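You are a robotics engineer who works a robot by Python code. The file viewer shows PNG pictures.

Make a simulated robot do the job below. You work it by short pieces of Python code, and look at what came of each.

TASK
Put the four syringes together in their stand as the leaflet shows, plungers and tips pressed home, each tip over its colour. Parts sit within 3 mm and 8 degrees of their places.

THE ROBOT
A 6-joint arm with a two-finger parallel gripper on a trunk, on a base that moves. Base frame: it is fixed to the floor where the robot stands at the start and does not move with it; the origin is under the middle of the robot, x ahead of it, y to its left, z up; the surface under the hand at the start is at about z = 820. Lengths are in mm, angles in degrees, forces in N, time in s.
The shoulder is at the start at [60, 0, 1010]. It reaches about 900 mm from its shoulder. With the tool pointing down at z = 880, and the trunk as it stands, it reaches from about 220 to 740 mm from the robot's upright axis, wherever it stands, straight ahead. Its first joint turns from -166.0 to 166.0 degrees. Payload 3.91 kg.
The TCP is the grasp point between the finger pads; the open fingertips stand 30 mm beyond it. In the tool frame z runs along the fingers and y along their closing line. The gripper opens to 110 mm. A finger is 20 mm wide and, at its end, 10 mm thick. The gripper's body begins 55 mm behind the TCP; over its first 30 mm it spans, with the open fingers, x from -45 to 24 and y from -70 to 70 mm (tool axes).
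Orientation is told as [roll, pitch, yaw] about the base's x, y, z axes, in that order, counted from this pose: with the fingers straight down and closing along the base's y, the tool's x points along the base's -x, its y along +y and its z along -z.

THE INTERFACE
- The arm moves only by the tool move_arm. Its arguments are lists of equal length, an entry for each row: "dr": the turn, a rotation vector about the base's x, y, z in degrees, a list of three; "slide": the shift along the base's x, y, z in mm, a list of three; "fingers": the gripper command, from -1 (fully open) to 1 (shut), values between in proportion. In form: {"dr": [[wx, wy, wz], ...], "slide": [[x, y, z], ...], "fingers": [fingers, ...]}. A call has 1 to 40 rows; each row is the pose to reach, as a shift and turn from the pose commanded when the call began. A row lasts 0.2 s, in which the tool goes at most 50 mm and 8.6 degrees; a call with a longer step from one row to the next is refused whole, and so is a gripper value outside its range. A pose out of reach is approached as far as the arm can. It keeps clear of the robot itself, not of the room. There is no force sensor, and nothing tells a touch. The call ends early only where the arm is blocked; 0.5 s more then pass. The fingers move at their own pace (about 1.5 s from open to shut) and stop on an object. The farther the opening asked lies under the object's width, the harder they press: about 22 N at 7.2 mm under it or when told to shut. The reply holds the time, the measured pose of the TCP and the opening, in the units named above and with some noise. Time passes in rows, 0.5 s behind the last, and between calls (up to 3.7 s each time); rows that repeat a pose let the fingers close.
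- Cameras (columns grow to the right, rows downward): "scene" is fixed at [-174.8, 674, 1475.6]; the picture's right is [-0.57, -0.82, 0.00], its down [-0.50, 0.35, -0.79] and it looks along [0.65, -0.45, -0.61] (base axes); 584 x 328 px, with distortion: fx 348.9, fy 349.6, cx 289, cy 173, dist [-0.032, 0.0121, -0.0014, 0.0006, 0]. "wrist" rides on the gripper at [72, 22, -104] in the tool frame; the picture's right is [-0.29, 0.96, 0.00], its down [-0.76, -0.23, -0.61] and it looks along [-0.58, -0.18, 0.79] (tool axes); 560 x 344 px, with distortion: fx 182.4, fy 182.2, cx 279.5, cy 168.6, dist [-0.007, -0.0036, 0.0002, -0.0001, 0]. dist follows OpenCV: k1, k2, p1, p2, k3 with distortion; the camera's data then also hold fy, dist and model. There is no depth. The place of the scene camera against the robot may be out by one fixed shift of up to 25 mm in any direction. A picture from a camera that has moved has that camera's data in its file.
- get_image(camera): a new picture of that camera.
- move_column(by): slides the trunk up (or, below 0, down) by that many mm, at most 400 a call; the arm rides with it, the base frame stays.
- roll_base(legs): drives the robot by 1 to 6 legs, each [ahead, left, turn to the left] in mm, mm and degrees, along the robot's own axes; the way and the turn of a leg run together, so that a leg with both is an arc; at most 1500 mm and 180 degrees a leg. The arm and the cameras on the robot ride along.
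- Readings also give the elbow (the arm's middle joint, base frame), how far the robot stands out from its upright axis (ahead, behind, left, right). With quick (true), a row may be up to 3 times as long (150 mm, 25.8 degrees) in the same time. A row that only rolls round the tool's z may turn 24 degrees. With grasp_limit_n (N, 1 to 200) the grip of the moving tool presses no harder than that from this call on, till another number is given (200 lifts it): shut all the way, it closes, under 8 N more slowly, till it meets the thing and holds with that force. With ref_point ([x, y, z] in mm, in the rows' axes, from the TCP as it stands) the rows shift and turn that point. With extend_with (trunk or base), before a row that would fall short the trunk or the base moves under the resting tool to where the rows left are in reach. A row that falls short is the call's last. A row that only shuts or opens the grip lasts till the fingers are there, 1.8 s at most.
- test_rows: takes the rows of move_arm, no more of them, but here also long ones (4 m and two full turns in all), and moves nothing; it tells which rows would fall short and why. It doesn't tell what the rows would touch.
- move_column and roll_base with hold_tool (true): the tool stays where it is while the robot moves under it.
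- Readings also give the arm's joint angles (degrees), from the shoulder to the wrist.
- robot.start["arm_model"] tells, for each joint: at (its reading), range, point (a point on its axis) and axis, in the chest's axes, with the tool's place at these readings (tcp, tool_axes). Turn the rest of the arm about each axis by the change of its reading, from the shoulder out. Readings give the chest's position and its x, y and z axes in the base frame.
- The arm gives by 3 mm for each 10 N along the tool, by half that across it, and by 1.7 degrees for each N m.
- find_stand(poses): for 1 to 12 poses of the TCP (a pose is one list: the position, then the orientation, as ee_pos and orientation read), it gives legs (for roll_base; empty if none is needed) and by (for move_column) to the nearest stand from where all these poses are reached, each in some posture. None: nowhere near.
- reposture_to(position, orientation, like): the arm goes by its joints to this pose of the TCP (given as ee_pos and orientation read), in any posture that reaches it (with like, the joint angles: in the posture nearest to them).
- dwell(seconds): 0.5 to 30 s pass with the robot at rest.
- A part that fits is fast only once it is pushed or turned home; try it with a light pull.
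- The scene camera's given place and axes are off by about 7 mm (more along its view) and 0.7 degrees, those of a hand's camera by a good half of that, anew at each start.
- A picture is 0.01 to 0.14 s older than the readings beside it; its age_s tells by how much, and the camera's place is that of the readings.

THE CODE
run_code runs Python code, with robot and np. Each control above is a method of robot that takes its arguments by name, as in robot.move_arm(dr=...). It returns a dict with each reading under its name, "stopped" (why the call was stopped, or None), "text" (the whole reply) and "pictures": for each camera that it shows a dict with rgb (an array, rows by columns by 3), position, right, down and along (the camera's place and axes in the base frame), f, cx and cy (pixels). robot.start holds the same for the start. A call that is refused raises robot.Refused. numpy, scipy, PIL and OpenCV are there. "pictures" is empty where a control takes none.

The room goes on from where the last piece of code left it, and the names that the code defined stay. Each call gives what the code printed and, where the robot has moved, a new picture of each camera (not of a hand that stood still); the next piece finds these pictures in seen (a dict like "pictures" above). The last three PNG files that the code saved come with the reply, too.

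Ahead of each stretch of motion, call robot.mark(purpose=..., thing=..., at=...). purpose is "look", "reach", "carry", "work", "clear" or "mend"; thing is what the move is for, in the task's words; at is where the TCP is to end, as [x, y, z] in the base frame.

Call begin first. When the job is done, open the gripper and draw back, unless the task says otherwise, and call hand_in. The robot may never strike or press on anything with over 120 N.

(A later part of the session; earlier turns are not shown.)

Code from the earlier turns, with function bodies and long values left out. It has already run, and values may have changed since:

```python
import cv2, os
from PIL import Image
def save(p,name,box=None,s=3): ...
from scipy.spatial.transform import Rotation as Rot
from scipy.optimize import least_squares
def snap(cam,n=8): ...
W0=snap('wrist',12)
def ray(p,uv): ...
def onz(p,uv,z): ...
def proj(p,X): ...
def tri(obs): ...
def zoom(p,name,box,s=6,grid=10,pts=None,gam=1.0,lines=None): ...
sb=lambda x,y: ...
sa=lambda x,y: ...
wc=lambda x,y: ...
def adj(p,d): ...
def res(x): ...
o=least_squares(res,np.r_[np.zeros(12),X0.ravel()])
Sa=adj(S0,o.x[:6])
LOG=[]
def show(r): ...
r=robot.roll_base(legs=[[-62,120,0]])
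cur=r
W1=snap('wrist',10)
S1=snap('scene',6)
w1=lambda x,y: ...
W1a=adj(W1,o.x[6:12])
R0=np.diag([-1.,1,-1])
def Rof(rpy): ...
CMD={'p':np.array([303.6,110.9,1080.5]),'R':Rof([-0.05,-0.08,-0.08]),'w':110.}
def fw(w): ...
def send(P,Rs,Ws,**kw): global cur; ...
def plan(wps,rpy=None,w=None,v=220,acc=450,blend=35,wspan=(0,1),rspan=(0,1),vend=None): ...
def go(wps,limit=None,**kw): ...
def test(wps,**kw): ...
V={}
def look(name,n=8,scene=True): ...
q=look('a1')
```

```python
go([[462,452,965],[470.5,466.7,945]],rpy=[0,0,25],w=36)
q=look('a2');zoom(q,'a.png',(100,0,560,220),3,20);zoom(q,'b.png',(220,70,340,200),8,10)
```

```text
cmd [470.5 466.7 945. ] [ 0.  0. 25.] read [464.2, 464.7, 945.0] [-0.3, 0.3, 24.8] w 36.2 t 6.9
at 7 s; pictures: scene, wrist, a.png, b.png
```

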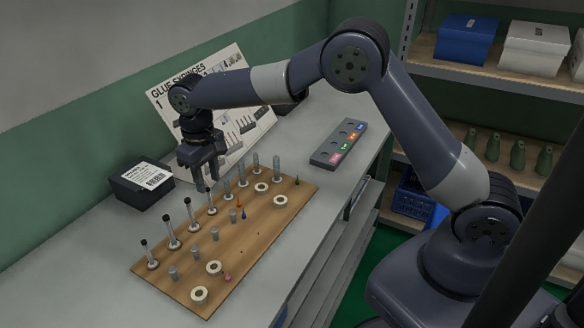

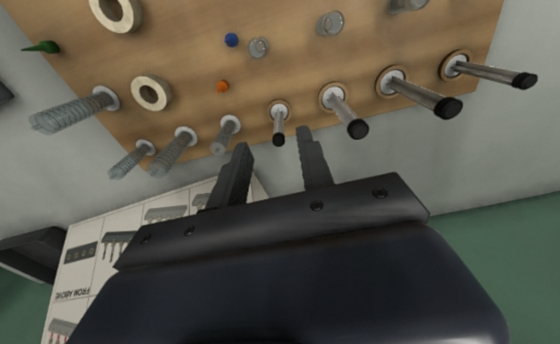

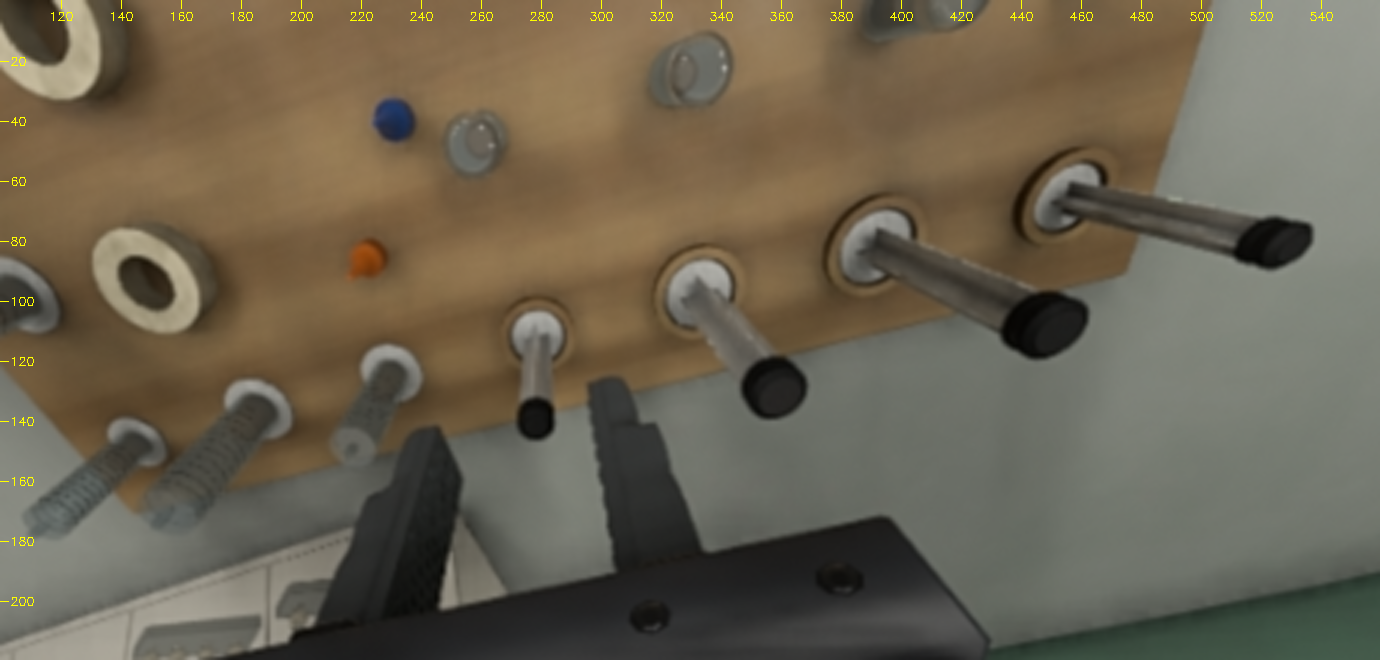

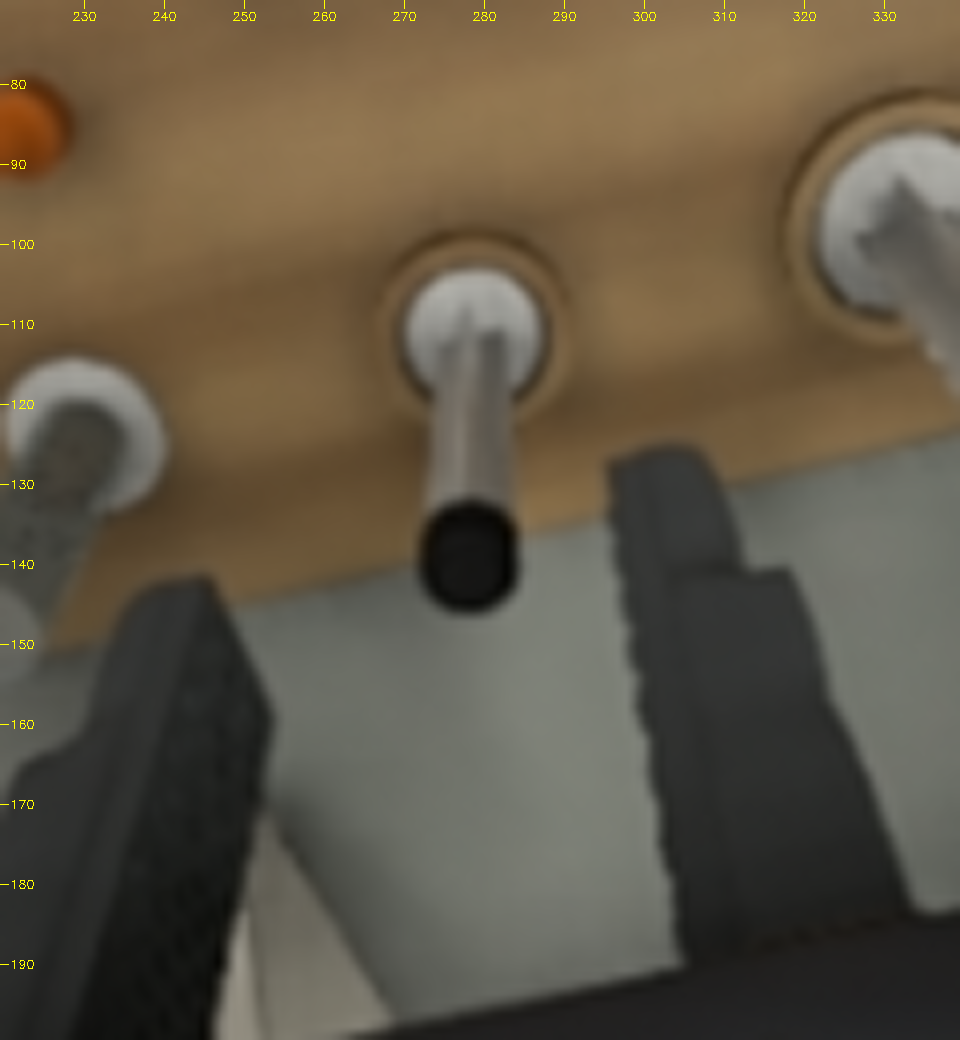

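```python
np.set_printoptions(precision=3,suppress=True,linewidth=170)
print(cur['text'])
def camtool(q,p,R):
    Rt=R.as_matrix()@R0
    return Rt.T@(q['position']-p),Rt.T@np.stack([q['right'],q['down'],q['along']],1)
for k in ('w1','a1','a2'):
    q=V[k];print(k,q['position'],camtool(q,*q['cmd'])[0]);print(camtool(q,*q['cmd'])[1].T)
p=cur['pictures']['wrist'];print(p['position'],p['age_s'],camtool(p,np.array(cur['ee_pos']),Rof(cur['orientation']))[0])
print(seen['wrist']['position'])
print(np.abs(p['rgb'].astype(float)-V['a2']['f32']).mean(),np.abs(seen['wrist']['rgb'].astype(float)-V['a2']['f32']).mean())
```

```text
t: 6.9
ee_pos: [464.2, 464.7, 945.0]
orientation: [-0.3, 0.3, 24.8]
gripper_width: 36.2
joint angles: [-36.4, 50.7, 0.0, 53.8, -0.2, 75.8, 11.5]
elbow: [209.5, 276.5, 1261.3]
joints allow a turn about the tool's z of: [160.0, -180.0]
trunk travel left (down, up): [-450.0, 140.0]
robot x, y, heading: [-65.8, 127.7, -0.1]
stands out: [582.0, 296.0, 406.0, 296.0]
chest position: [-63.6, 122.1, 1010.0]
chest axes: [[1.0, -0.0016, -0.0009], [0.0016, 1.0, -0.0013], [0.0009, 0.0013, 1.0]]
w1 [ 230.7  132.4 1184.4] [  72.785   21.307 -104.02 ]
[[-0.291  0.957  0.001]
 [-0.761 -0.231 -0.606]
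 [-0.58  -0.177  0.795]]
a1 [ 326.8  321.  1113.2] [  72.379   20.429 -103.2  ]
[[-0.288  0.958  0.001]
 [-0.76  -0.228 -0.609]
 [-0.583 -0.176  0.793]]
a2 [ 391.5  456.1 1048.1] [  76.078   23.78  -103.1  ]
[[-0.292  0.956  0.005]
 [-0.763 -0.23  -0.605]
 [-0.577 -0.18   0.797]]
Traceback (most recent call last):
  File "code9", line 9, in <module>
    p=cur['pictures']['wrist'];print(p['position'],p['age_s'],camtool(p,np.array(cur['ee_pos']),Rof(cur['orientation']))[0])
      ~~~~~~~~~~~~~~~^^^^^^^^^
KeyError: 'wrist'
at 7 s; pictures: none, as the robot has not moved
```

```python
q=look('a2b');print(q['position'],camtool(q,*q['cmd'])[0],q['age_s'],V['a2']['age_s'])
print(seen['wrist']['position'])
def shift(a,b,box):
    A=a['f32'][box[1]:box[3],box[0]:box[2]].mean(2);B=b['f32'][box[1]:box[3],box[0]:box[2]].mean(2)
    M=np.eye(2,3,dtype=np.float32);cv2.findTransformECC(A,B,M,cv2.MOTION_TRANSLATION,(3,100,1e-6),None,1);return M[:,2]
print(shift(V['a2'],q,(210,20,400,120)))
print(np.abs(q['f32']-V['a2']['f32']).mean())
print(robot.test_rows(dr=[[0,0,0]],slide=[[0,0,0]],fingers=[fw(36)]))
```

```text
[ 391.5  456.1 1048.1] [  76.078   23.78  -103.1  ] 0.139 0.139
[ 391.5  456.1 1048.1]
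[0.003 0.003]
1.4058152
{'stopped': None, 'text': 'every row is in reach', 'every row is in reach': '', 'pictures': {}}
at 7 s; pictures: scene, wrist
```

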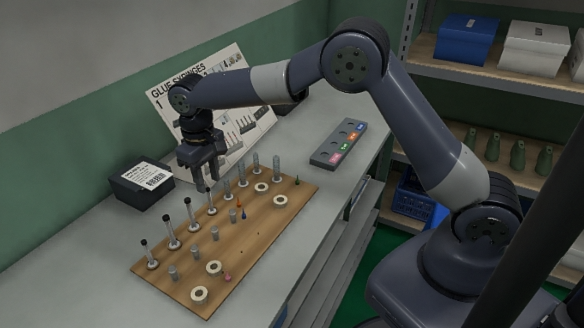

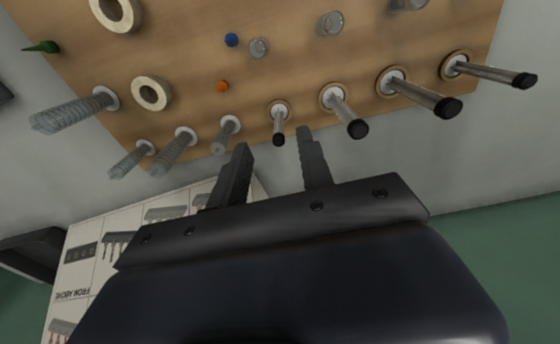

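```python
AM=robot.start['arm_model']
def fk(rd):
    qd=np.array(rd['joint angles'])-np.array(AM['at'])
    p=np.array(AM['tcp'],float);A=np.array(AM['tool_axes'],float).T
    for j in range(6,-1,-1):
        ax=np.array(AM['axis'][j],float)
        if np.linalg.norm(ax)<.5: continue
        R=Rot.from_rotvec(ax/np.linalg.norm(ax)*qd[j],degrees=True).as_matrix();c=np.array(AM['point'][j])
        p=c+R@(p-c);A=R@A
    C=np.array(rd['chest axes']).T
    return np.array(rd['chest position'])+C@p,Rot.from_matrix(C@A@R0).as_euler('xyz',degrees=True),p
for k in ('a1','a2'):
    q=V[k];print(k,q['cmd'][0],fk(q['cur']),q['read'],q['cur']['chest position'],q['cur']['chest axes'])
print(fk(robot.start),fk(r))
zoom(V['a1'],'a.png',(170,0,370,200),6,10)
zoom(V['a1'],'b.png',(340,0,560,170),6,10)
zoom(V['a1'],'c.png',(30,95,190,215),8,10)
```

```text
a1 [ 402.  320. 1010.] (array([ 401.173,  318.525, 1010.564]), array([-0.023,  0.035, 15.209]), array([463.557, 197.365,   1.22 ])) (array([ 402.8,  319.1, 1010.5]), array([-0.1,  0. , 15.3])) [-62.7, 121.9, 1009.8] [[1.0, -0.0016, -0.0006], [0.0016, 1.0, -0.0009], [0.0006, 0.0009, 1.0]]
a2 [470.5 466.7 945. ] (array([463.424, 464.002, 945.064]), array([-0.281,  0.319, 24.858]), array([526.533, 342.828, -64.016])) (array([464.2, 464.7, 945. ]), array([-0.3,  0.3, 24.8])) [-63.6, 122.1, 1010.0] [[1.0, -0.0016, -0.0009], [0.0016, 1.0, -0.0013], [0.0009, 0.0013, 1.0]]
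(array([ 364.955,  -10.631, 1083.123]), array([-0.004, -0.094, -0.   ]), array([365.64 , -11.659,  71.491])) (array([ 302.017,  109.311, 1080.692]), array([-0.006, -0.   , -0.092]), array([365.128, -11.64 ,  70.923]))
at 7 s; pictures: a.png, b.png, c.png
```

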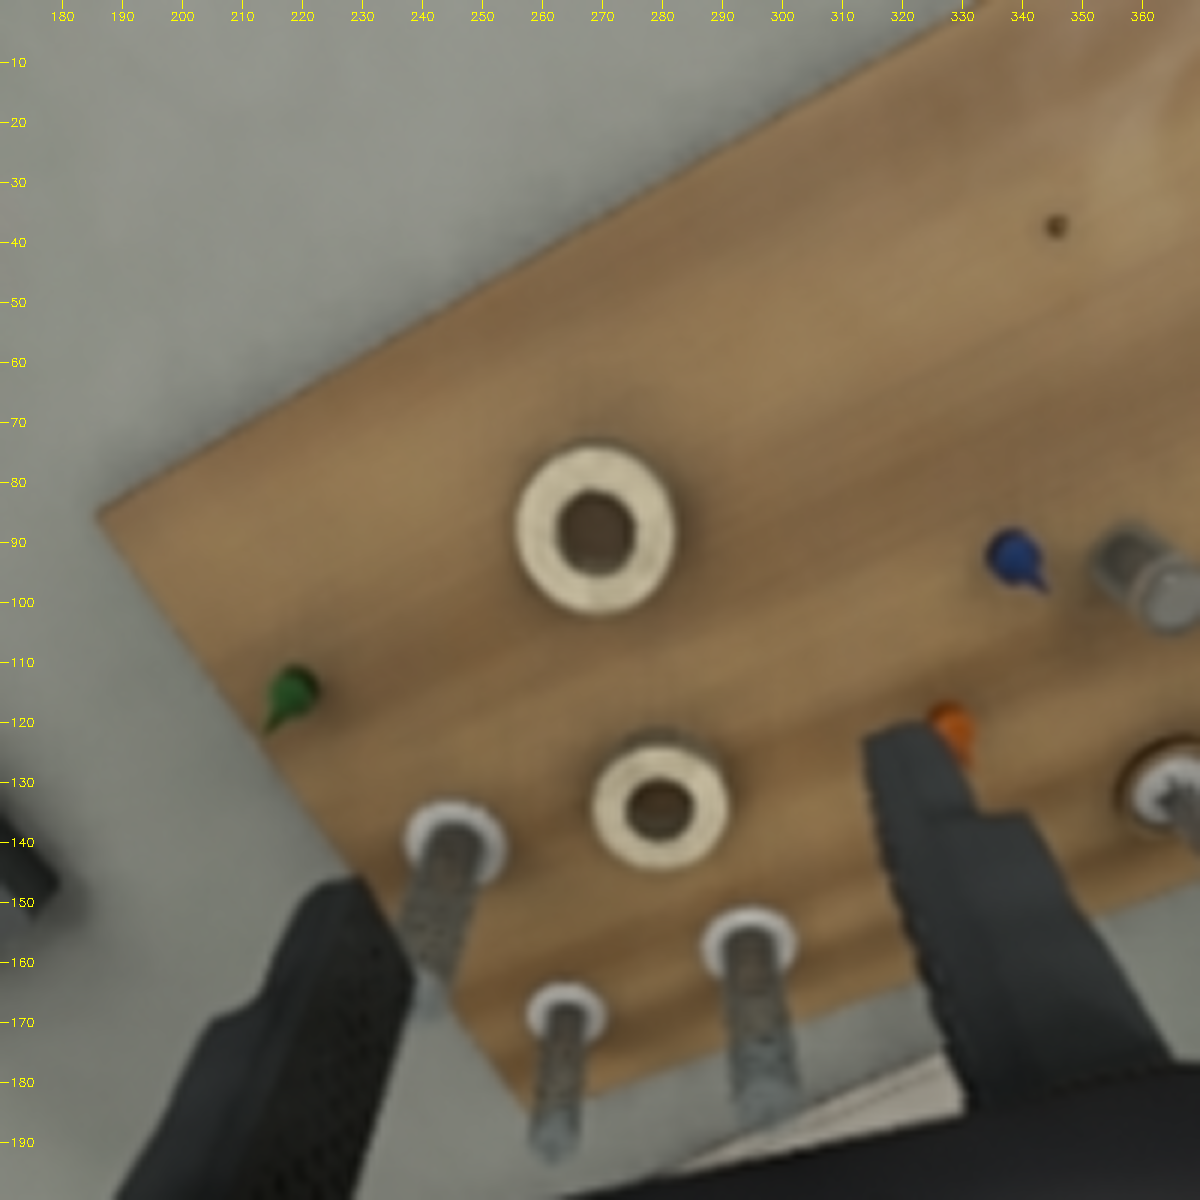

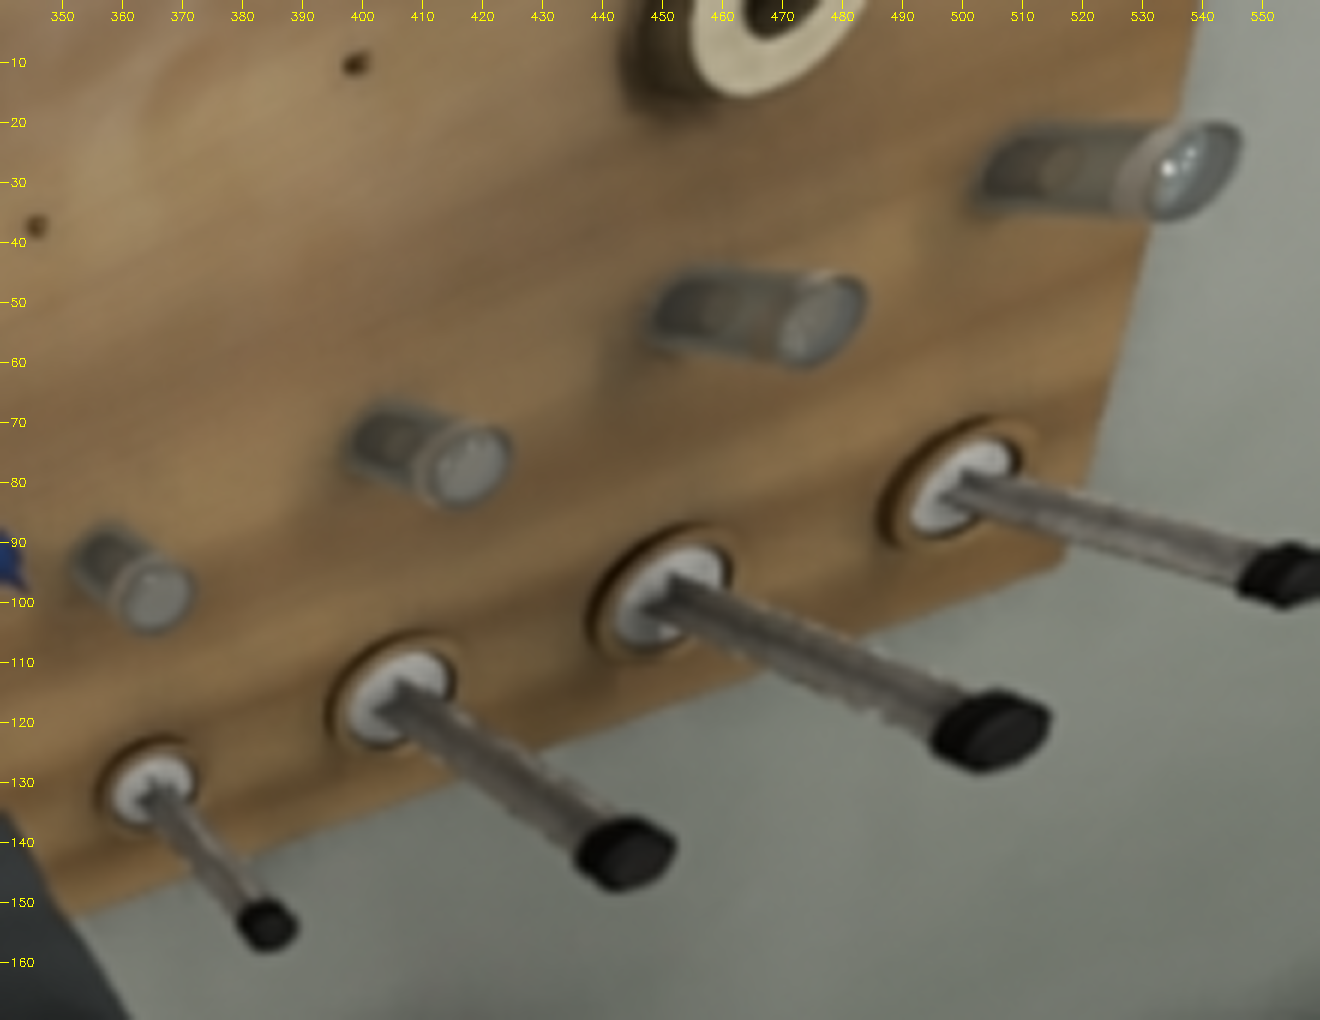

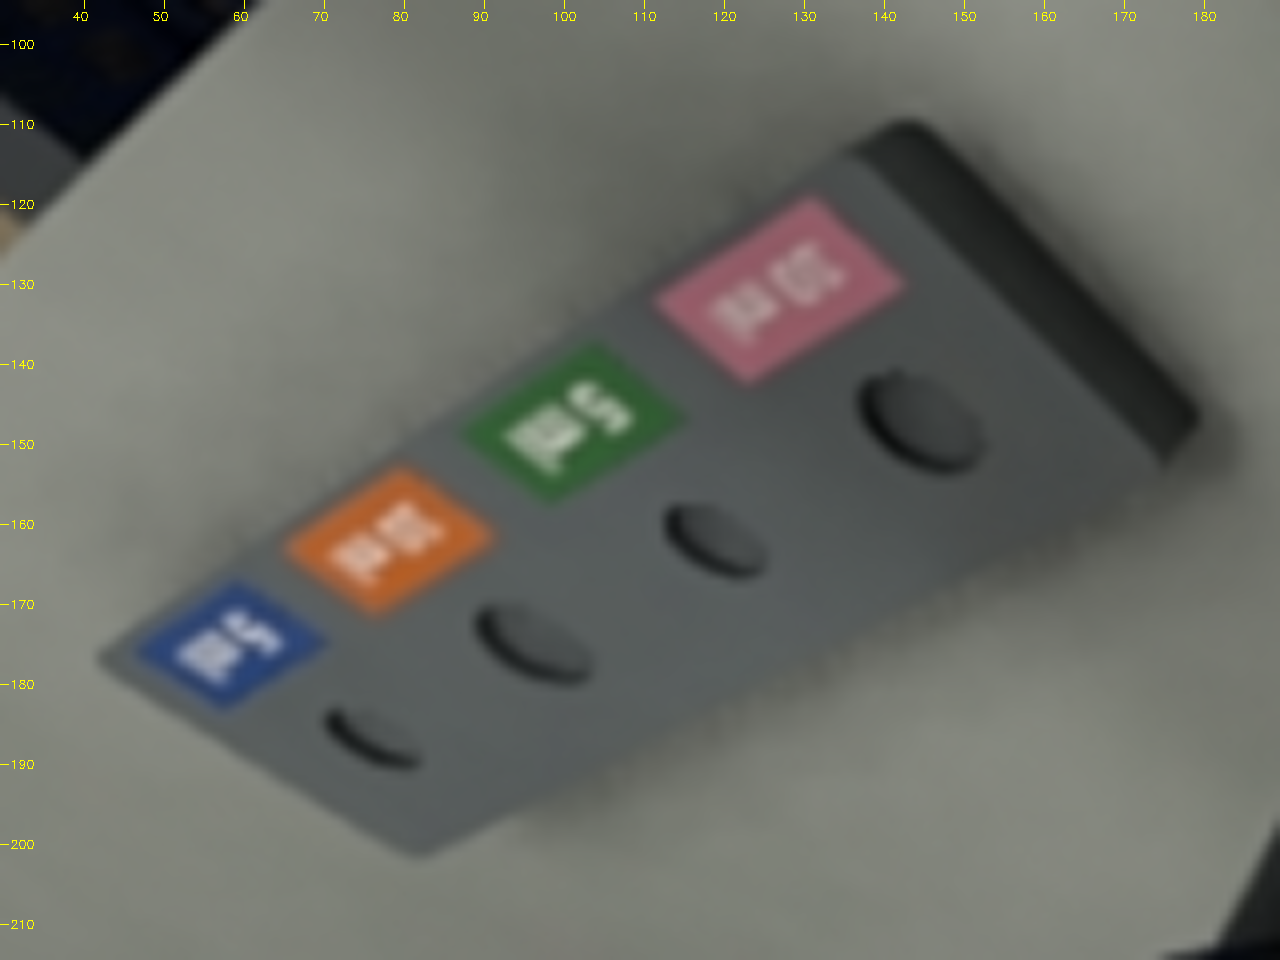

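```python
from scipy.ndimage import map_coordinates, gaussian_filter1d
def samp(q,uv,ch=None):
    im=q['f32']
    if ch is None: g=im.mean(2)
    else: g=im@np.array(ch,np.float32)
    return map_coordinates(g,[uv[...,1],uv[...,0]],order=3,mode='nearest')
def edges(q,P2,N2,pol,rng=2.5,ch=None):
    t=np.arange(-rng-1,rng+1.01,.1)
    uv=P2[:,None,:]+t[None,:,None]*N2[:,None,:]
    g=gaussian_filter1d(samp(q,uv,ch),3,axis=1,order=1)*10
    g=g*pol if pol else np.abs(g)
    g=g[:,10:-10];tt=t[10:-10];i=g.argmax(1)
    ok=(i>0)&(i<len(tt)-1)&(P2[:,0]>2)&(P2[:,1]>2)&(P2[:,0]<q['f32'].shape[1]-3)&(P2[:,1]<q['f32'].shape[0]-3)
    return P2+tt[i][:,None]*N2,g.max(1)*ok
def fitc(q,c,r,pol=-1,arc=None,ch=None,rng=2.5,fixr=False,n=72,thr=.3,it=3):
    # horizontal circle; pol -1: bright inside. arc: degrees from the direction to the camera
    c=np.array(c,float);z=c[2]
    for k in range(it):
        a0=np.arctan2(*(q['position'][:2]-c[:2])[::-1])
        a=a0+np.radians(np.linspace(-180,180,n,endpoint=False) if arc is None else np.concatenate([np.linspace(x,y,int(n*(y-x)/360)+2) for x,y in arc]))
        u=np.stack([np.cos(a),np.sin(a),0*a],1);tg=np.stack([-np.sin(a),np.cos(a),0*a],1)
        P2=proj(q,c+r*u);T=proj(q,c+r*u+.01*tg)-P2;N=np.stack([T[:,1],-T[:,0]],1);N/=np.linalg.norm(N,axis=1,keepdims=True)
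        O=proj(q,c+(r+.01)*u)-P2;s=(N*O).sum(1);N*=np.sign(s)[:,None];sc=np.abs(s)*100
        E,g=edges(q,P2,N,pol,rng if k==0 else min(rng,1.5),ch)
        m=g>thr*np.percentile(g,80)
        if m.sum()<6: return None
        X=onz(q,E[m],z)[:,:2];w=sc[m]
        f=lambda x:(np.linalg.norm(X-x[:2],axis=1)-(r if fixr else x[2]))*w
        o_=least_squares(f,np.r_[c[:2]] if fixr else np.r_[c[:2],r],loss='cauchy',f_scale=.25)
        c[:2]=o_.x[:2]
        if not fixr:r=o_.x[2]
    return dict(c=c,r=r,uv=proj(q,c)[0],E=E[m],rms=np.median(np.abs(o_.fun)),n=m.sum())
def tile(ims,name,cols=4):
    h=max(i.shape[0] for i in ims);w=max(i.shape[1] for i in ims)
    rows=(len(ims)+cols-1)//cols;T=np.zeros((rows*h,min(cols,len(ims))*w,3),np.uint8)
    for k,i in enumerate(ims):T[k//cols*h:k//cols*h+i.shape[0],k%cols*w:k%cols*w+i.shape[1]]=i
    Image.fromarray(T).save(name)
def crop(q,uv,h=20,s=6,pts=None,txt='',grid=0,gam=1.):
    H,W=q['f32'].shape[:2];u=int(np.clip(uv[0],h,W-h));v=int(np.clip(uv[1],h,H-h))
    im=zoom(q,None,(u-h,v-h,u+h,v+h),s,grid,pts,gam);cv2.putText(im,txt,(3,im.shape[0]-6),0,.5,(0,255,255),1);return im
F={'ringA':([391.5,306,836.5],18.5),'ringB':([464.7,319.7,836.5],17),'bar1':([546.1,286.5,824],12),'bar2':([481,258.7,824],14),'bar3':([519.8,346.6,824],14),'bar4':([494.4,406.9,824],12),
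'P4':([470.6,466.9,824],9.5),'P3':([443.8,526.8,824],12),'P2':([417,587.5,824],12),'P1':([391,647.5,824],9.5)}
OBS={}
ims=[]
for vn in ('w0','w1','a1','a2'):
    q=V[vn];OBS[vn]={}
    for k,(c,r_) in F.items():
        uv=proj(q,c)[0]
        if not(10<uv[0]<552 and 10<uv[1]<200):continue
        if vn=='w1' and k in('bar1','bar2'):continue
        f=fitc(q,c,r_,-1,arc=None if k[0]=='r' else [(-125,125)],ch=(0,0,1),rng=3.5)
        if f is None: continue
        OBS[vn][k]=f['uv'];print(vn,k,f['c'],round(f['r'],2),round(f['rms'],2),f['n'])
        ims.append(crop(q,f['uv'],20,5,f['E'],vn+k))
tile(ims,'a.png',7)
```

```text
w0 ringA [393.232 306.12  836.5  ] 18.53 0.1 72
w0 ringB [466.236 319.405 836.5  ] 18.61 0.11 72
w0 bar1 [547.09  285.774 824.   ] 12.71 0.02 52
w0 bar2 [482.66  258.128 824.   ] 14.74 0.1 52
w0 bar3 [521.315 345.792 824.   ] 14.65 0.1 52
w0 bar4 [495.388 405.436 824.   ] 12.86 0.05 52
w1 ringA [392.88  304.717 836.5  ] 18.8 0.08 72
w1 ringB [465.999 318.035 836.5  ] 18.61 0.1 72
w1 bar3 [521.222 344.314 824.   ] 14.85 0.07 52
w1 bar4 [495.18  404.273 824.   ] 12.91 0.08 52
w1 P4 [470.373 465.936 824.   ] 10.15 0.07 52
w1 P3 [444.815 526.261 824.   ] 12.32 0.09 52
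w1 P2 [418.718 586.604 824.   ] 12.26 0.08 47
a1 ringA [393.914 303.43  836.5  ] 18.61 0.1 72
a1 ringB [467.083 316.539 836.5  ] 18.62 0.09 72
a1 bar1 [548.124 282.831 824.   ] 13.11 0.02 52
a1 bar2 [483.64  255.076 824.   ] 14.83 0.1 52
a1 bar3 [522.722 343.075 824.   ] 14.91 0.09 52
a1 bar4 [495.049 403.767 824.   ] 16.16 0.23 30
a1 P4 [471.58  464.085 824.   ] 10.41 0.1 52
a1 P3 [445.618 524.423 824.   ] 12.27 0.09 49
a1 P2 [419.781 585.07  824.   ] 12.23 0.04 52
a1 P1 [394.04  645.473 824.   ] 10.31 0.11 52
a2 ringB [467.686 317.51  836.5  ] 18.68 0.08 72
a2 bar1 [549.33  283.668 824.   ] 12.96 0.1 52
a2 bar2 [484.205 256.084 824.   ] 14.69 0.09 52
a2 bar3 [523.264 344.315 824.   ] 14.75 0.09 52
a2 bar4 [497.234 404.766 824.   ] 13.0 0.08 52
a2 P4 [471.809 465.273 824.   ] 10.38 0.03 52
a2 P3 [445.763 526.334 824.   ] 12.48 0.09 52
a2 P2 [419.577 587.116 824.   ] 12.55 0.09 52
a2 P1 [393.343 647.811 824.   ] 10.49 0.07 52
at 7 s; pictures: a.png
```

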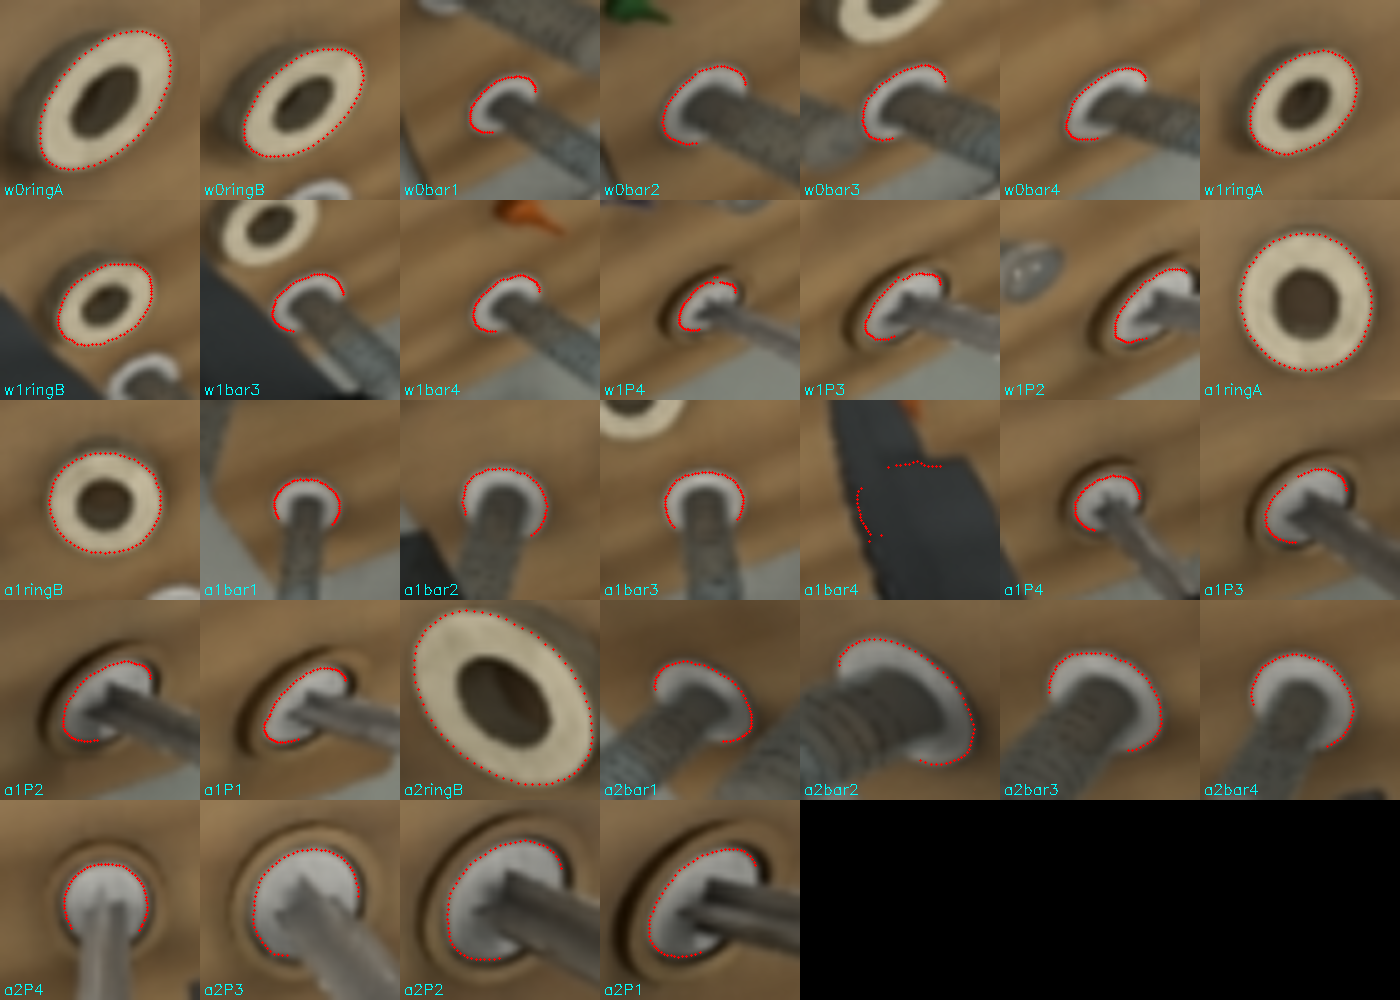

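```python
del OBS['a1']['bar4']
def fitrect(q,c,yaw,a,b,ch,rng=3,it=3):
    c=np.array(c,float);z=c[2];x=np.array([c[0],c[1],yaw,a,b],float)
    for k in range(it):
        cs,sn=np.cos(np.radians(x[2])),np.sin(np.radians(x[2]));e1=np.array([cs,sn,0]);e2=np.array([-sn,cs,0]);c=np.array([x[0],x[1],z])
        D=[];E_=[]
        for i,(n_,t_,h,l) in enumerate([(e1,e2,x[3],x[4]),(-e1,e2,x[3],x[4]),(e2,e1,x[4],x[3]),(-e2,e1,x[4],x[3])]):
            X=c+n_*h+np.linspace(-.75,.75,14)[:,None]*l*t_
            P2=proj(q,X);T=proj(q,X+.01*t_)-P2;N=np.stack([T[:,1],-T[:,0]],1);N/=np.linalg.norm(N,axis=1,keepdims=True)
            s=(N*(proj(q,X+.01*n_)-P2)).sum(1);N*=np.sign(s)[:,None]
            E,g=edges(q,P2,N,-1,rng if k==0 else 1.5,ch);m=g>2
            if m.sum()<3: return None
            D.append((onz(q,E[m],z)[:,:2],np.abs(s[m])*100));E_.append(E[m])
        def f(x):
            cs,sn=np.cos(np.radians(x[2])),np.sin(np.radians(x[2]));ns=[(cs,sn),(-cs,-sn),(-sn,cs),(sn,-cs)]
            return np.concatenate([((X-x[:2])@np.array(ns[i])-x[3+i//2])*w for i,(X,w) in enumerate(D)])
        o_=least_squares(f,x,loss='cauchy',f_scale=.25);x=o_.x
    c=np.array([x[0],x[1],z]);return dict(c=c,x=x,uv=proj(q,c)[0],E=np.concatenate(E_),rms=np.median(np.abs(o_.fun)))
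LB={'Lpink':([450,66,838.3],(1,-1,0)),'Lgreen':([480,2.5,838.3],(-.5,1,-.7)),'Lor':([509.5,-61.5,838.3],(1,0,-1)),'Lblue':([539.5,-125.5,838.3],(-1,0,1))}
ims=[]
for vn in ('w0','w1','a1'):
    q=V[vn]
    for k,(c,ch) in LB.items():
        f=fitrect(q,c,24.7,14,24,ch)
        if f is None: print(vn,k,None);continue
        OBS[vn][k]=f['uv'];print(vn,k,f['x'],round(f['rms'],2));ims.append(crop(q,f['uv'],20,5,f['E'],vn+k))
tile(ims,'a.png',4)
ims=[]
for vn,w in (('w1',110.3),('a1',69.8),('a2',36.2)):
    q=V[vn];p,R=q['cmd'];
    T=dict(q,position=np.array([72.4,21.8,-103.7]),right=np.array([-.2905,.9569,0]),down=np.array([-.7600,-.2307,-.6075]),along=np.array([-.5813,-.1765,.7943]))
    for sg in(-1,1):
        pts=proj(T,[[x,sg*w/2,30] for x in(-10,0,10)]);ims.append(crop(q,pts[1],20,9,pts,vn,10,.7))
tile(ims,'b.png',2)
```

```text
w0 Lpink [451.34   66.007  24.939  11.578  25.31 ] 0.01
w0 Lgreen [481.083   2.434  24.767  11.23   24.932] 0.07
w0 Lor [510.622 -61.259  25.288  11.576  25.446] 0.0
w0 Lblue [ 540.219 -125.197   25.668   11.848   25.373] 0.05
w1 Lpink [450.993  64.753  25.124  11.854  25.749] 0.01
w1 Lgreen [480.929   0.878  25.81   11.433  25.241] 0.05
w1 Lor [510.628 -63.22   25.236  11.836  25.95 ] 0.01
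w1 Lblue [ 540.452 -127.297   26.321   12.138   26.121] 0.09
a1 Lpink None
a1 Lgreen [481.827   0.562  24.802  11.018  25.286] 0.02
a1 Lor [511.503 -63.734  24.822  11.089  25.865] 0.02
a1 Lblue [ 541.198 -127.954   24.66    11.183   25.978] 0.05
at 7 s; pictures: a.png, b.png
```

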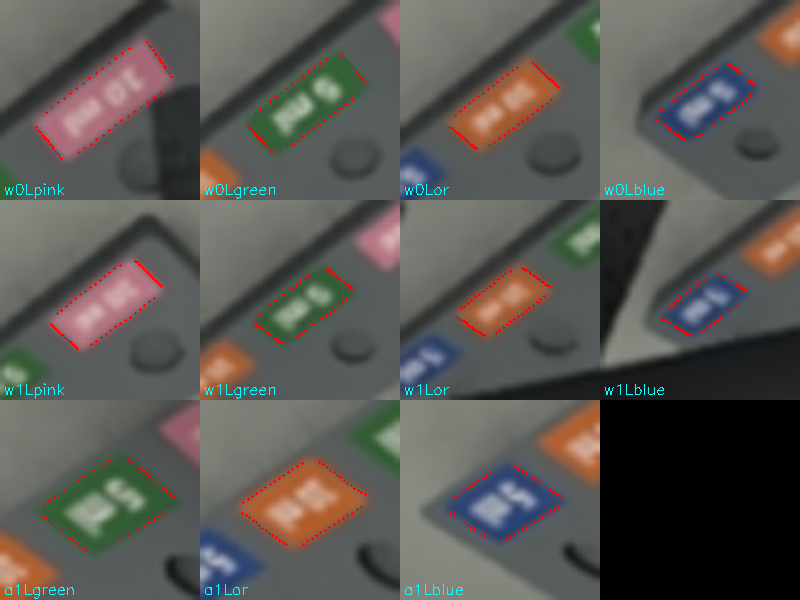

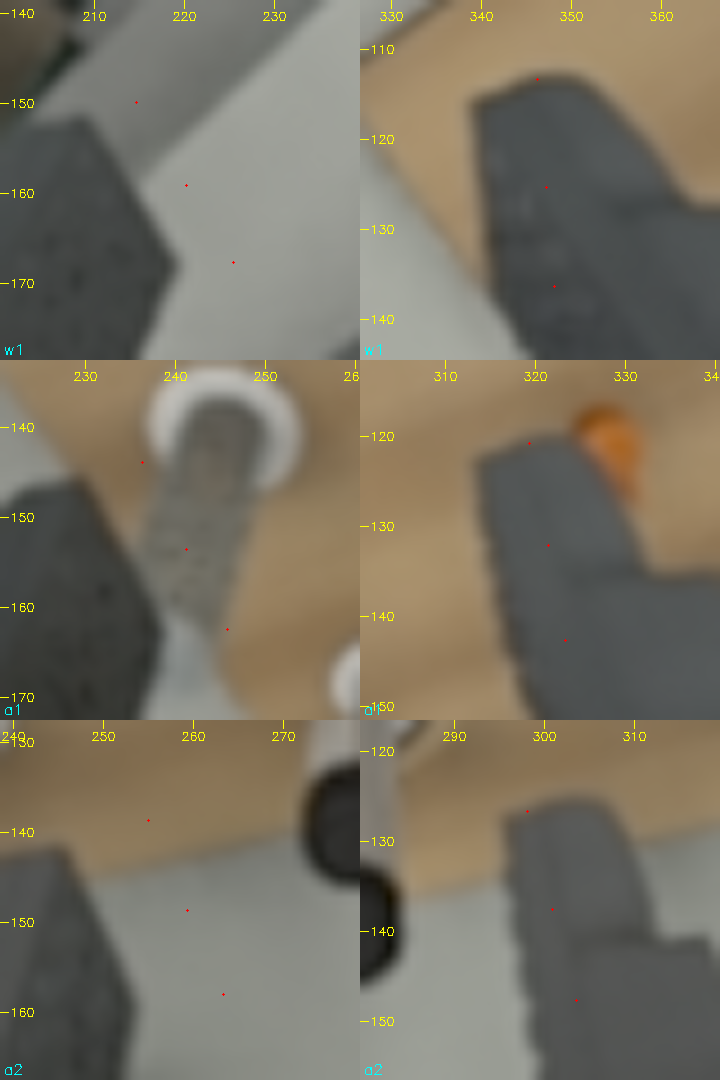

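```python
cur=robot.dwell(seconds=0.5);print(cur['text'])
q=look('a3');print(q['position'],camtool(q,*q['cmd'])[0],q['age_s'],fk(cur))
print(shift(V['a2'],q,(210,20,400,120)))
zoom(q,'b.png',(220,70,340,200),8,10)
```

```text
t: 7.4
ee_pos: [464.1, 464.6, 945.2]
orientation: [-0.2, 0.3, 24.8]
gripper_width: 36.2
joint angles: [-36.4, 50.7, 0.0, 53.8, -0.2, 75.7, 11.5]
elbow: [209.5, 276.5, 1261.3]
trunk travel left (down, up): [-450.0, 140.0]
robot x, y, heading: [-65.8, 127.7, -0.1]
stands out: [582.0, 296.0, 406.0, 296.0]
chest position: [-63.6, 122.0, 1010.0]
chest axes: [[1.0, -0.0016, -0.0009], [0.0016, 1.0, -0.0013], [0.0009, 0.0013, 1.0]]
[ 391.4  456.  1048.2] [  76.211   23.732 -103.2  ] 0.115 (array([463.712, 464.115, 945.062]), array([-0.261,  0.221, 24.858]), array([526.821, 343.041, -64.018]))
[-0.019 -0.19 ]
at 7 s; pictures: scene, wrist, b.png
```

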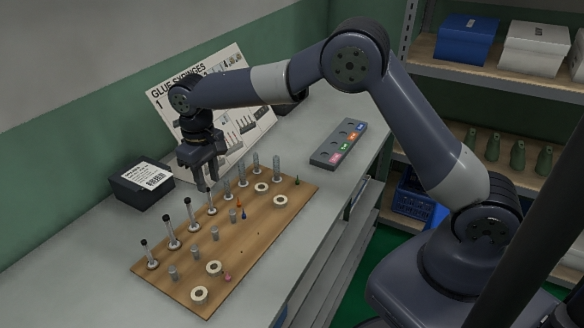

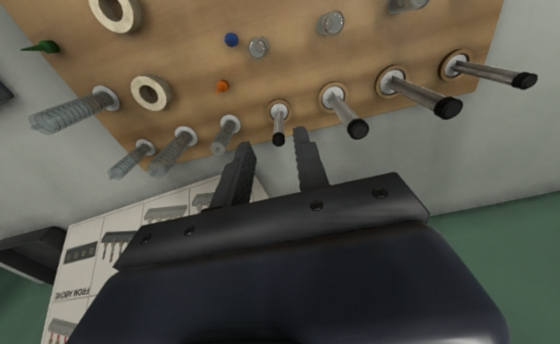

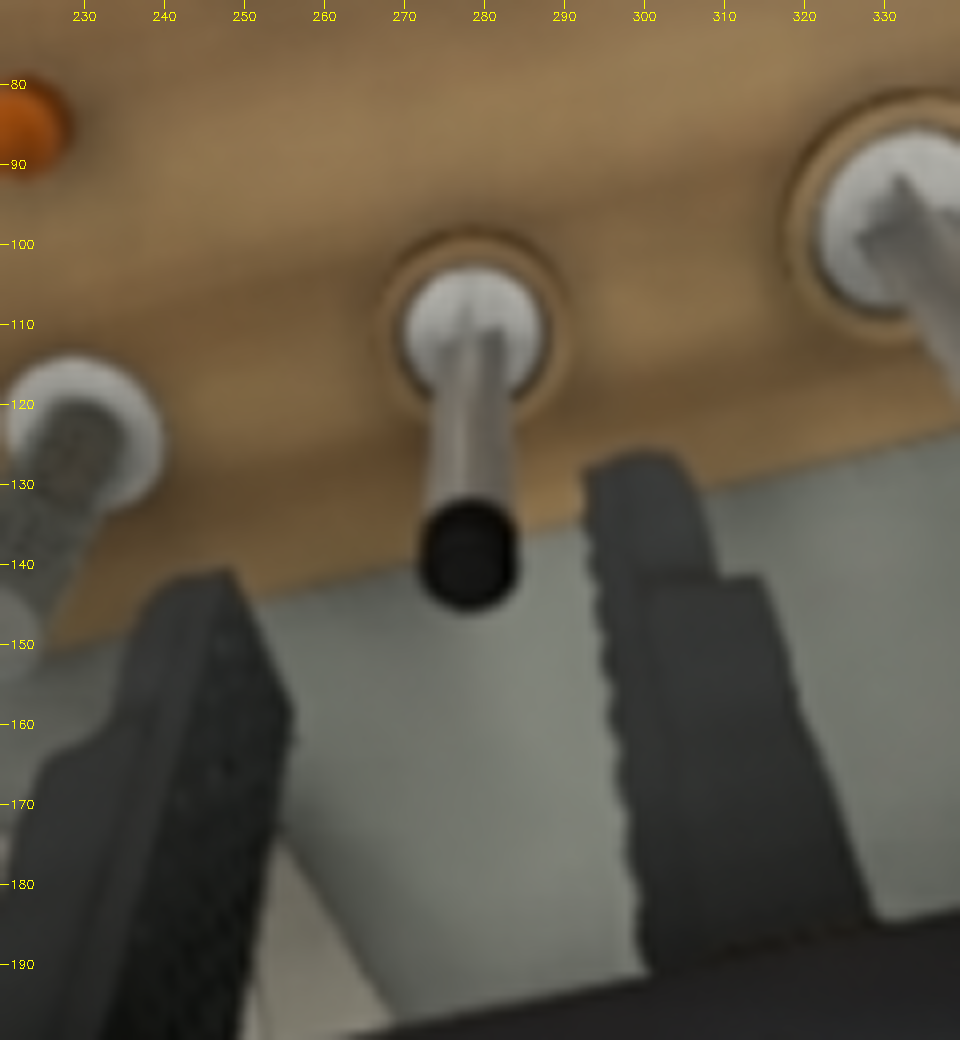

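```python
q=V['a3'];OBS['a3']={}
for k,(c,r_) in F.items():
    if k=='ringA':continue
    f=fitc(q,c,r_,-1,arc=None if k[0]=='r' else [(-125,125)],ch=(0,0,1),rng=3.5);OBS['a3'][k]=f['uv']
OBS.pop('a2',None)
px=lambda u0,v0,s,x,y:(u0+(x+.5)/s-.5,v0+(y+.5)/s-.5)
FING=[(110.3,-1,1,px(200,139,9,86,116)),(110.3,-1,-1,px(200,139,9,179,266)),(110.3,1,1,px(327,105,9,111,101)),
(69.8,-1,1,px(221,133,9,83,117)),(69.8,-1,-1,px(221,133,9,164,272)),(69.8,1,1,px(301,112,9,113,101)),
(36.2,-1,1,px(220,70,8,229,568)),(36.2,-1,-1,px(220,70,8,295,718)),(36.2,1,1,px(220,70,8,583,470))]
A_=np.array([[-.2905,.9569,0],[-.7600,-.2307,-.6075],[-.5813,-.1765,.7943]]).T
u_,_,vt=np.linalg.svd(A_);MN_R=u_@vt;MN_p=np.array([72.3,22.0,-103.7])
INTR={k:W0[k] for k in('f','fy','cx','cy','dist')}
def toolpose(q):
    q=q.get('raw',q)
    C=np.stack([q['right'],q['down'],q['along']],1);u_,_,vt=np.linalg.svd(C);Rt=u_@vt@MN_R.T
    return q['position']-Rt@MN_p,Rt
def camat(p,Rt,m):
    C=Rt@Rot.from_rotvec(m[3:6],degrees=True).as_matrix()@MN_R
    return dict(INTR,position=p+Rt@(MN_p+m[:3]),right=C[:,0],down=C[:,1],along=C[:,2])
def pert(p,Rt,d): return p+d[:3],Rot.from_rotvec(d[3:6],degrees=True).as_matrix()@Rt
GROUPS=[['bar1','bar2','bar3','bar4'],['Lpink','Lgreen','Lor','Lblue'],['ringA','ringB'],['P1','P2','P3','P4']]
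PT={k:np.array(v[0],float) for k,v in {**F,**LB}.items()}
def BA(usefing=True,sp=.5,sr=.05,verbose=True):
    vs=[v for v in OBS if OBS[v]];ks=sorted({k for v in vs for k in OBS[v]});ix={k:i for i,k in enumerate(ks)};TP=[toolpose(V[v]) for v in vs]
    X0=np.array([PT[k] for k in ks])
    def res(x,parts=False):
        m=x[:6];D=x[8:8+6*len(vs)].reshape(-1,6);X=x[8+6*len(vs):].reshape(-1,3);r=[]
        for v,tp,d in zip(vs,TP,D):
            c=camat(*pert(*tp,d),m);r.append(((proj(c,X[[ix[k] for k in OBS[v]]])-np.array(list(OBS[v].values())))/.15).ravel())
        c=camat(np.zeros(3),np.eye(3),m)
        r.append(((proj(c,[[sx*x[6],sy*(w/2+x[7]),30] for w,sy,sx,uv in FING])-np.array([f[3] for f in FING]))/(.3 if usefing else 1e3)).ravel())
        if parts:return r
        r+=[m[:3]/3,m[3:]/.35,[(x[6]-9.5)/1,x[7]/.5],(D[:,:3]/sp).ravel(),(D[:,3:]/sr).ravel(),((X-X0)/30).ravel()]
        for g in GROUPS:
            g=[k for k in g if k in ix]
            if len(g)>1:z=X[[ix[k] for k in g],2];r.append((z-z.mean())/.15)
        return np.concatenate(r)
    o_=least_squares(res,np.r_[np.zeros(6),9.5,0,np.zeros(6*len(vs)),X0.ravel()],loss='soft_l1',f_scale=2)
    x=o_.x;sd=np.sqrt(np.diag(np.linalg.inv(o_.jac.T@o_.jac)))
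    D=dict(zip(vs,x[8:8+6*len(vs)].reshape(-1,6)));X=dict(zip(ks,x[8+6*len(vs):].reshape(-1,3)))
    if verbose:
        print('mount',x[:8],'sd',sd[:8],'cost',o_.cost)
        for v,r in zip(vs+['fing'],res(x,True)):print(v,D.get(v),'rms',np.sqrt(np.mean(r**2)).round(2))
    return x[:6],D,X
BA(False)
M,D,X=BA()
for k in X:print(k,X[k])
for v in D:
    p,Rt=pert(*toolpose(V[v]),D[v]);print(v,p,Rot.from_matrix(Rt@R0).as_euler('xyz',degrees=True),V[v].get('cmd',[None])[0],V[v].get('read'))
```

```text
mount [ 0.255  3.67   0.269 -0.129  0.055 -0.054  9.5    0.   ] sd [2.435 2.785 2.817 0.077 0.14  0.168 1.    0.5  ] cost 9.03320721734861
w0 [-0.154 -0.623  0.105 -0.027  0.002 -0.005] rms 0.18
w1 [ 0.438  0.297 -0.319  0.018 -0.009 -0.004] rms 0.24
a1 [-0.203  1.15   0.421  0.016  0.002  0.04 ] rms 0.3
a3 [-0.049 -0.608 -0.198 -0.01   0.006 -0.029] rms 0.24
fing None rms 0.0
mount [ 0.796  5.242 -2.277 -0.103  0.032 -0.162  9.58   1.009] sd [0.538 0.267 0.767 0.071 0.131 0.082 0.138 0.22 ] cost 15.795321590396698
w0 [-0.042 -0.557  0.168 -0.023 -0.003 -0.009] rms 0.18
w1 [ 0.431  0.201 -0.342  0.017 -0.008 -0.011] rms 0.24
a1 [-0.213  1.141  0.366  0.016  0.003  0.038] rms 0.29
a3 [-0.142 -0.543 -0.207 -0.01   0.008 -0.027] rms 0.24
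fing None rms 0.74
Lblue [ 539.353 -119.24   840.836]
Lgreen [479.993   8.164 840.818]
Lor [509.631 -55.523 840.843]
Lpink [450.13   71.635 840.831]
P1 [389.443 648.758 830.124]
P2 [415.233 589.025 830.12 ]
P3 [441.08  529.243 830.083]
P4 [466.773 469.448 830.106]
bar1 [544.121 290.323 828.436]
bar2 [480.066 262.682 828.397]
bar3 [518.425 350.048 828.445]
bar4 [492.57  409.645 828.402]
ringA [390.908 310.196 840.958]
ringB [463.486 323.535 840.984]
w0 [ 366.396  -10.257 1080.494] [-0.023 -0.024 -0.009] None None
w1 [ 303.313  110.322 1080.335] [-0.064  0.036 -0.116] [ 303.6  110.9 1080.5] None
a1 [ 402.275  319.673 1009.98 ] [-0.055 -0.069 15.162] [ 402.  320. 1010.] (array([ 402.8,  319.1, 1010.5]), array([-0.1,  0. , 15.3]))
a3 [465.833 465.398 944.048] [-0.2    0.266 24.85 ] [470.5 466.7 945. ] (array([464.1, 464.6, 945.2]), array([-0.2,  0.3, 24.8]))
at 7 s; pictures: none, as the robot has not moved
```

```python
def calib(name,d=None):
    q=V[name]
    if 'raw' not in q: q['raw']={k:q[k] for k in('position','right','down','along')}
    p,Rt=pert(*toolpose(q),np.zeros(6) if d is None else d);q.update(camat(p,Rt,M));q['tp']=p;q['tR']=Rt;return q
for v in D: calib(v,D[v])
PT.update(X)
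ang=np.radians(np.arange(0,360,3.));UC=np.stack([np.cos(ang),np.sin(ang),0*ang],1)
def hull(q,cs,ax=None):
    # cs: list of (centre, radius)
    U=UC if ax is None else Rot.align_vectors([ax],[[0,0,1]])[0].apply(UC)
    P=np.concatenate([proj(q,np.array(c)+r*U) for c,r in cs]);i=cv2.convexHull((P*1000).astype(np.float32),returnPoints=False).ravel()
    return P[i]
def sdist(H,E):
    A=H;B=np.roll(H,-1,0);T=B-A;l=np.linalg.norm(T,axis=1);m=l>1e-9;A=A[m];T=T[m]/l[m,None];N=np.stack([T[:,1],-T[:,0]],1)
    if ((A-A.mean(0))*N).sum()<0:N=-N
    return ((E[:,None,:]-A[None])*N[None]).sum(2).max(1)
def hulledges(q,H,pol,rng,ch=None,step=.8,thr=.3):
    C=np.vstack([H,H[:1]]);s=np.r_[0,np.cumsum(np.linalg.norm(np.diff(C,axis=0),axis=1))];t=np.arange(0,s[-1],step)
    at=lambda t:np.stack([np.interp(t%s[-1],s,C[:,k]) for k in(0,1)],1)
    P=at(t);T=at(t+.4)-at(t-.4);N=np.stack([T[:,1],-T[:,0]],1);N/=np.linalg.norm(N,axis=1,keepdims=True)
    if((P-P.mean(0))*N).sum()<0:N=-N
    E,g=edges(q,P,N,pol,rng,ch);return E[g>max(thr*np.percentile(g,80),1e-3)]
def fitsil(qs,model,x0,pol=1,ch=None,rng=3,prior=None,mask=None,it=3,thr=.3):
    x=np.array(x0,float)
    for k in range(it):
        Es=[hulledges(q,hull(q,model(x)),pol,rng if k==0 else 1.5,ch,thr=thr) for q in qs]
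        if mask is not None: Es=[E[mask(q,E,x)] for q,E in zip(qs,Es)]
        f=lambda x:np.concatenate([sdist(hull(q,model(x)),E) for q,E in zip(qs,Es)]+([] if prior is None else [(x-np.array(x0))/np.array(prior)*.3]))
        o_=least_squares(f,x,loss='cauchy',f_scale=.3,diff_step=None,x_scale=1.);x=o_.x
    return x,Es,np.median(np.abs(o_.fun))
cyl=lambda x:[([x[0],x[1],x[2]],x[4]),([x[0],x[1],x[3]],x[4])]
ims=[];STP={}
for k,zt,r_,vs in (('P4',904,5.7,['w1','a1','a3']),('P3',918,7.5,['a1','a3']),('P2',918,7.5,['a1','a3']),('P1',904,5.7,['a1','a3'])):
    qs=[V[v] for v in vs];x,Es,e=fitsil(qs,cyl,[*PT[k][:2],zt,zt-7,r_],rng=4);STP[k]=x;print(k,x,e,x[:2]-PT[k][:2])
    for q,E in zip(qs,Es):ims.append(crop(q,E.mean(0),20,6,E,k))
tile(ims,'a.png',5)
```

```text
P4 [466.642 469.443 904.74  898.04    5.453] 0.09793481325758621 [-0.131 -0.005]
P3 [440.933 529.227 919.659 912.74    7.339] 0.09794684399654638 [-0.146 -0.015]
P2 [415.164 589.119 919.499 912.331   7.35 ] 0.09853569520402927 [-0.069  0.093]
P1 [389.355 648.779 904.613 897.357   5.574] 0.10480426752844416 [-0.089  0.021]
at 7 s; pictures: a.png
```

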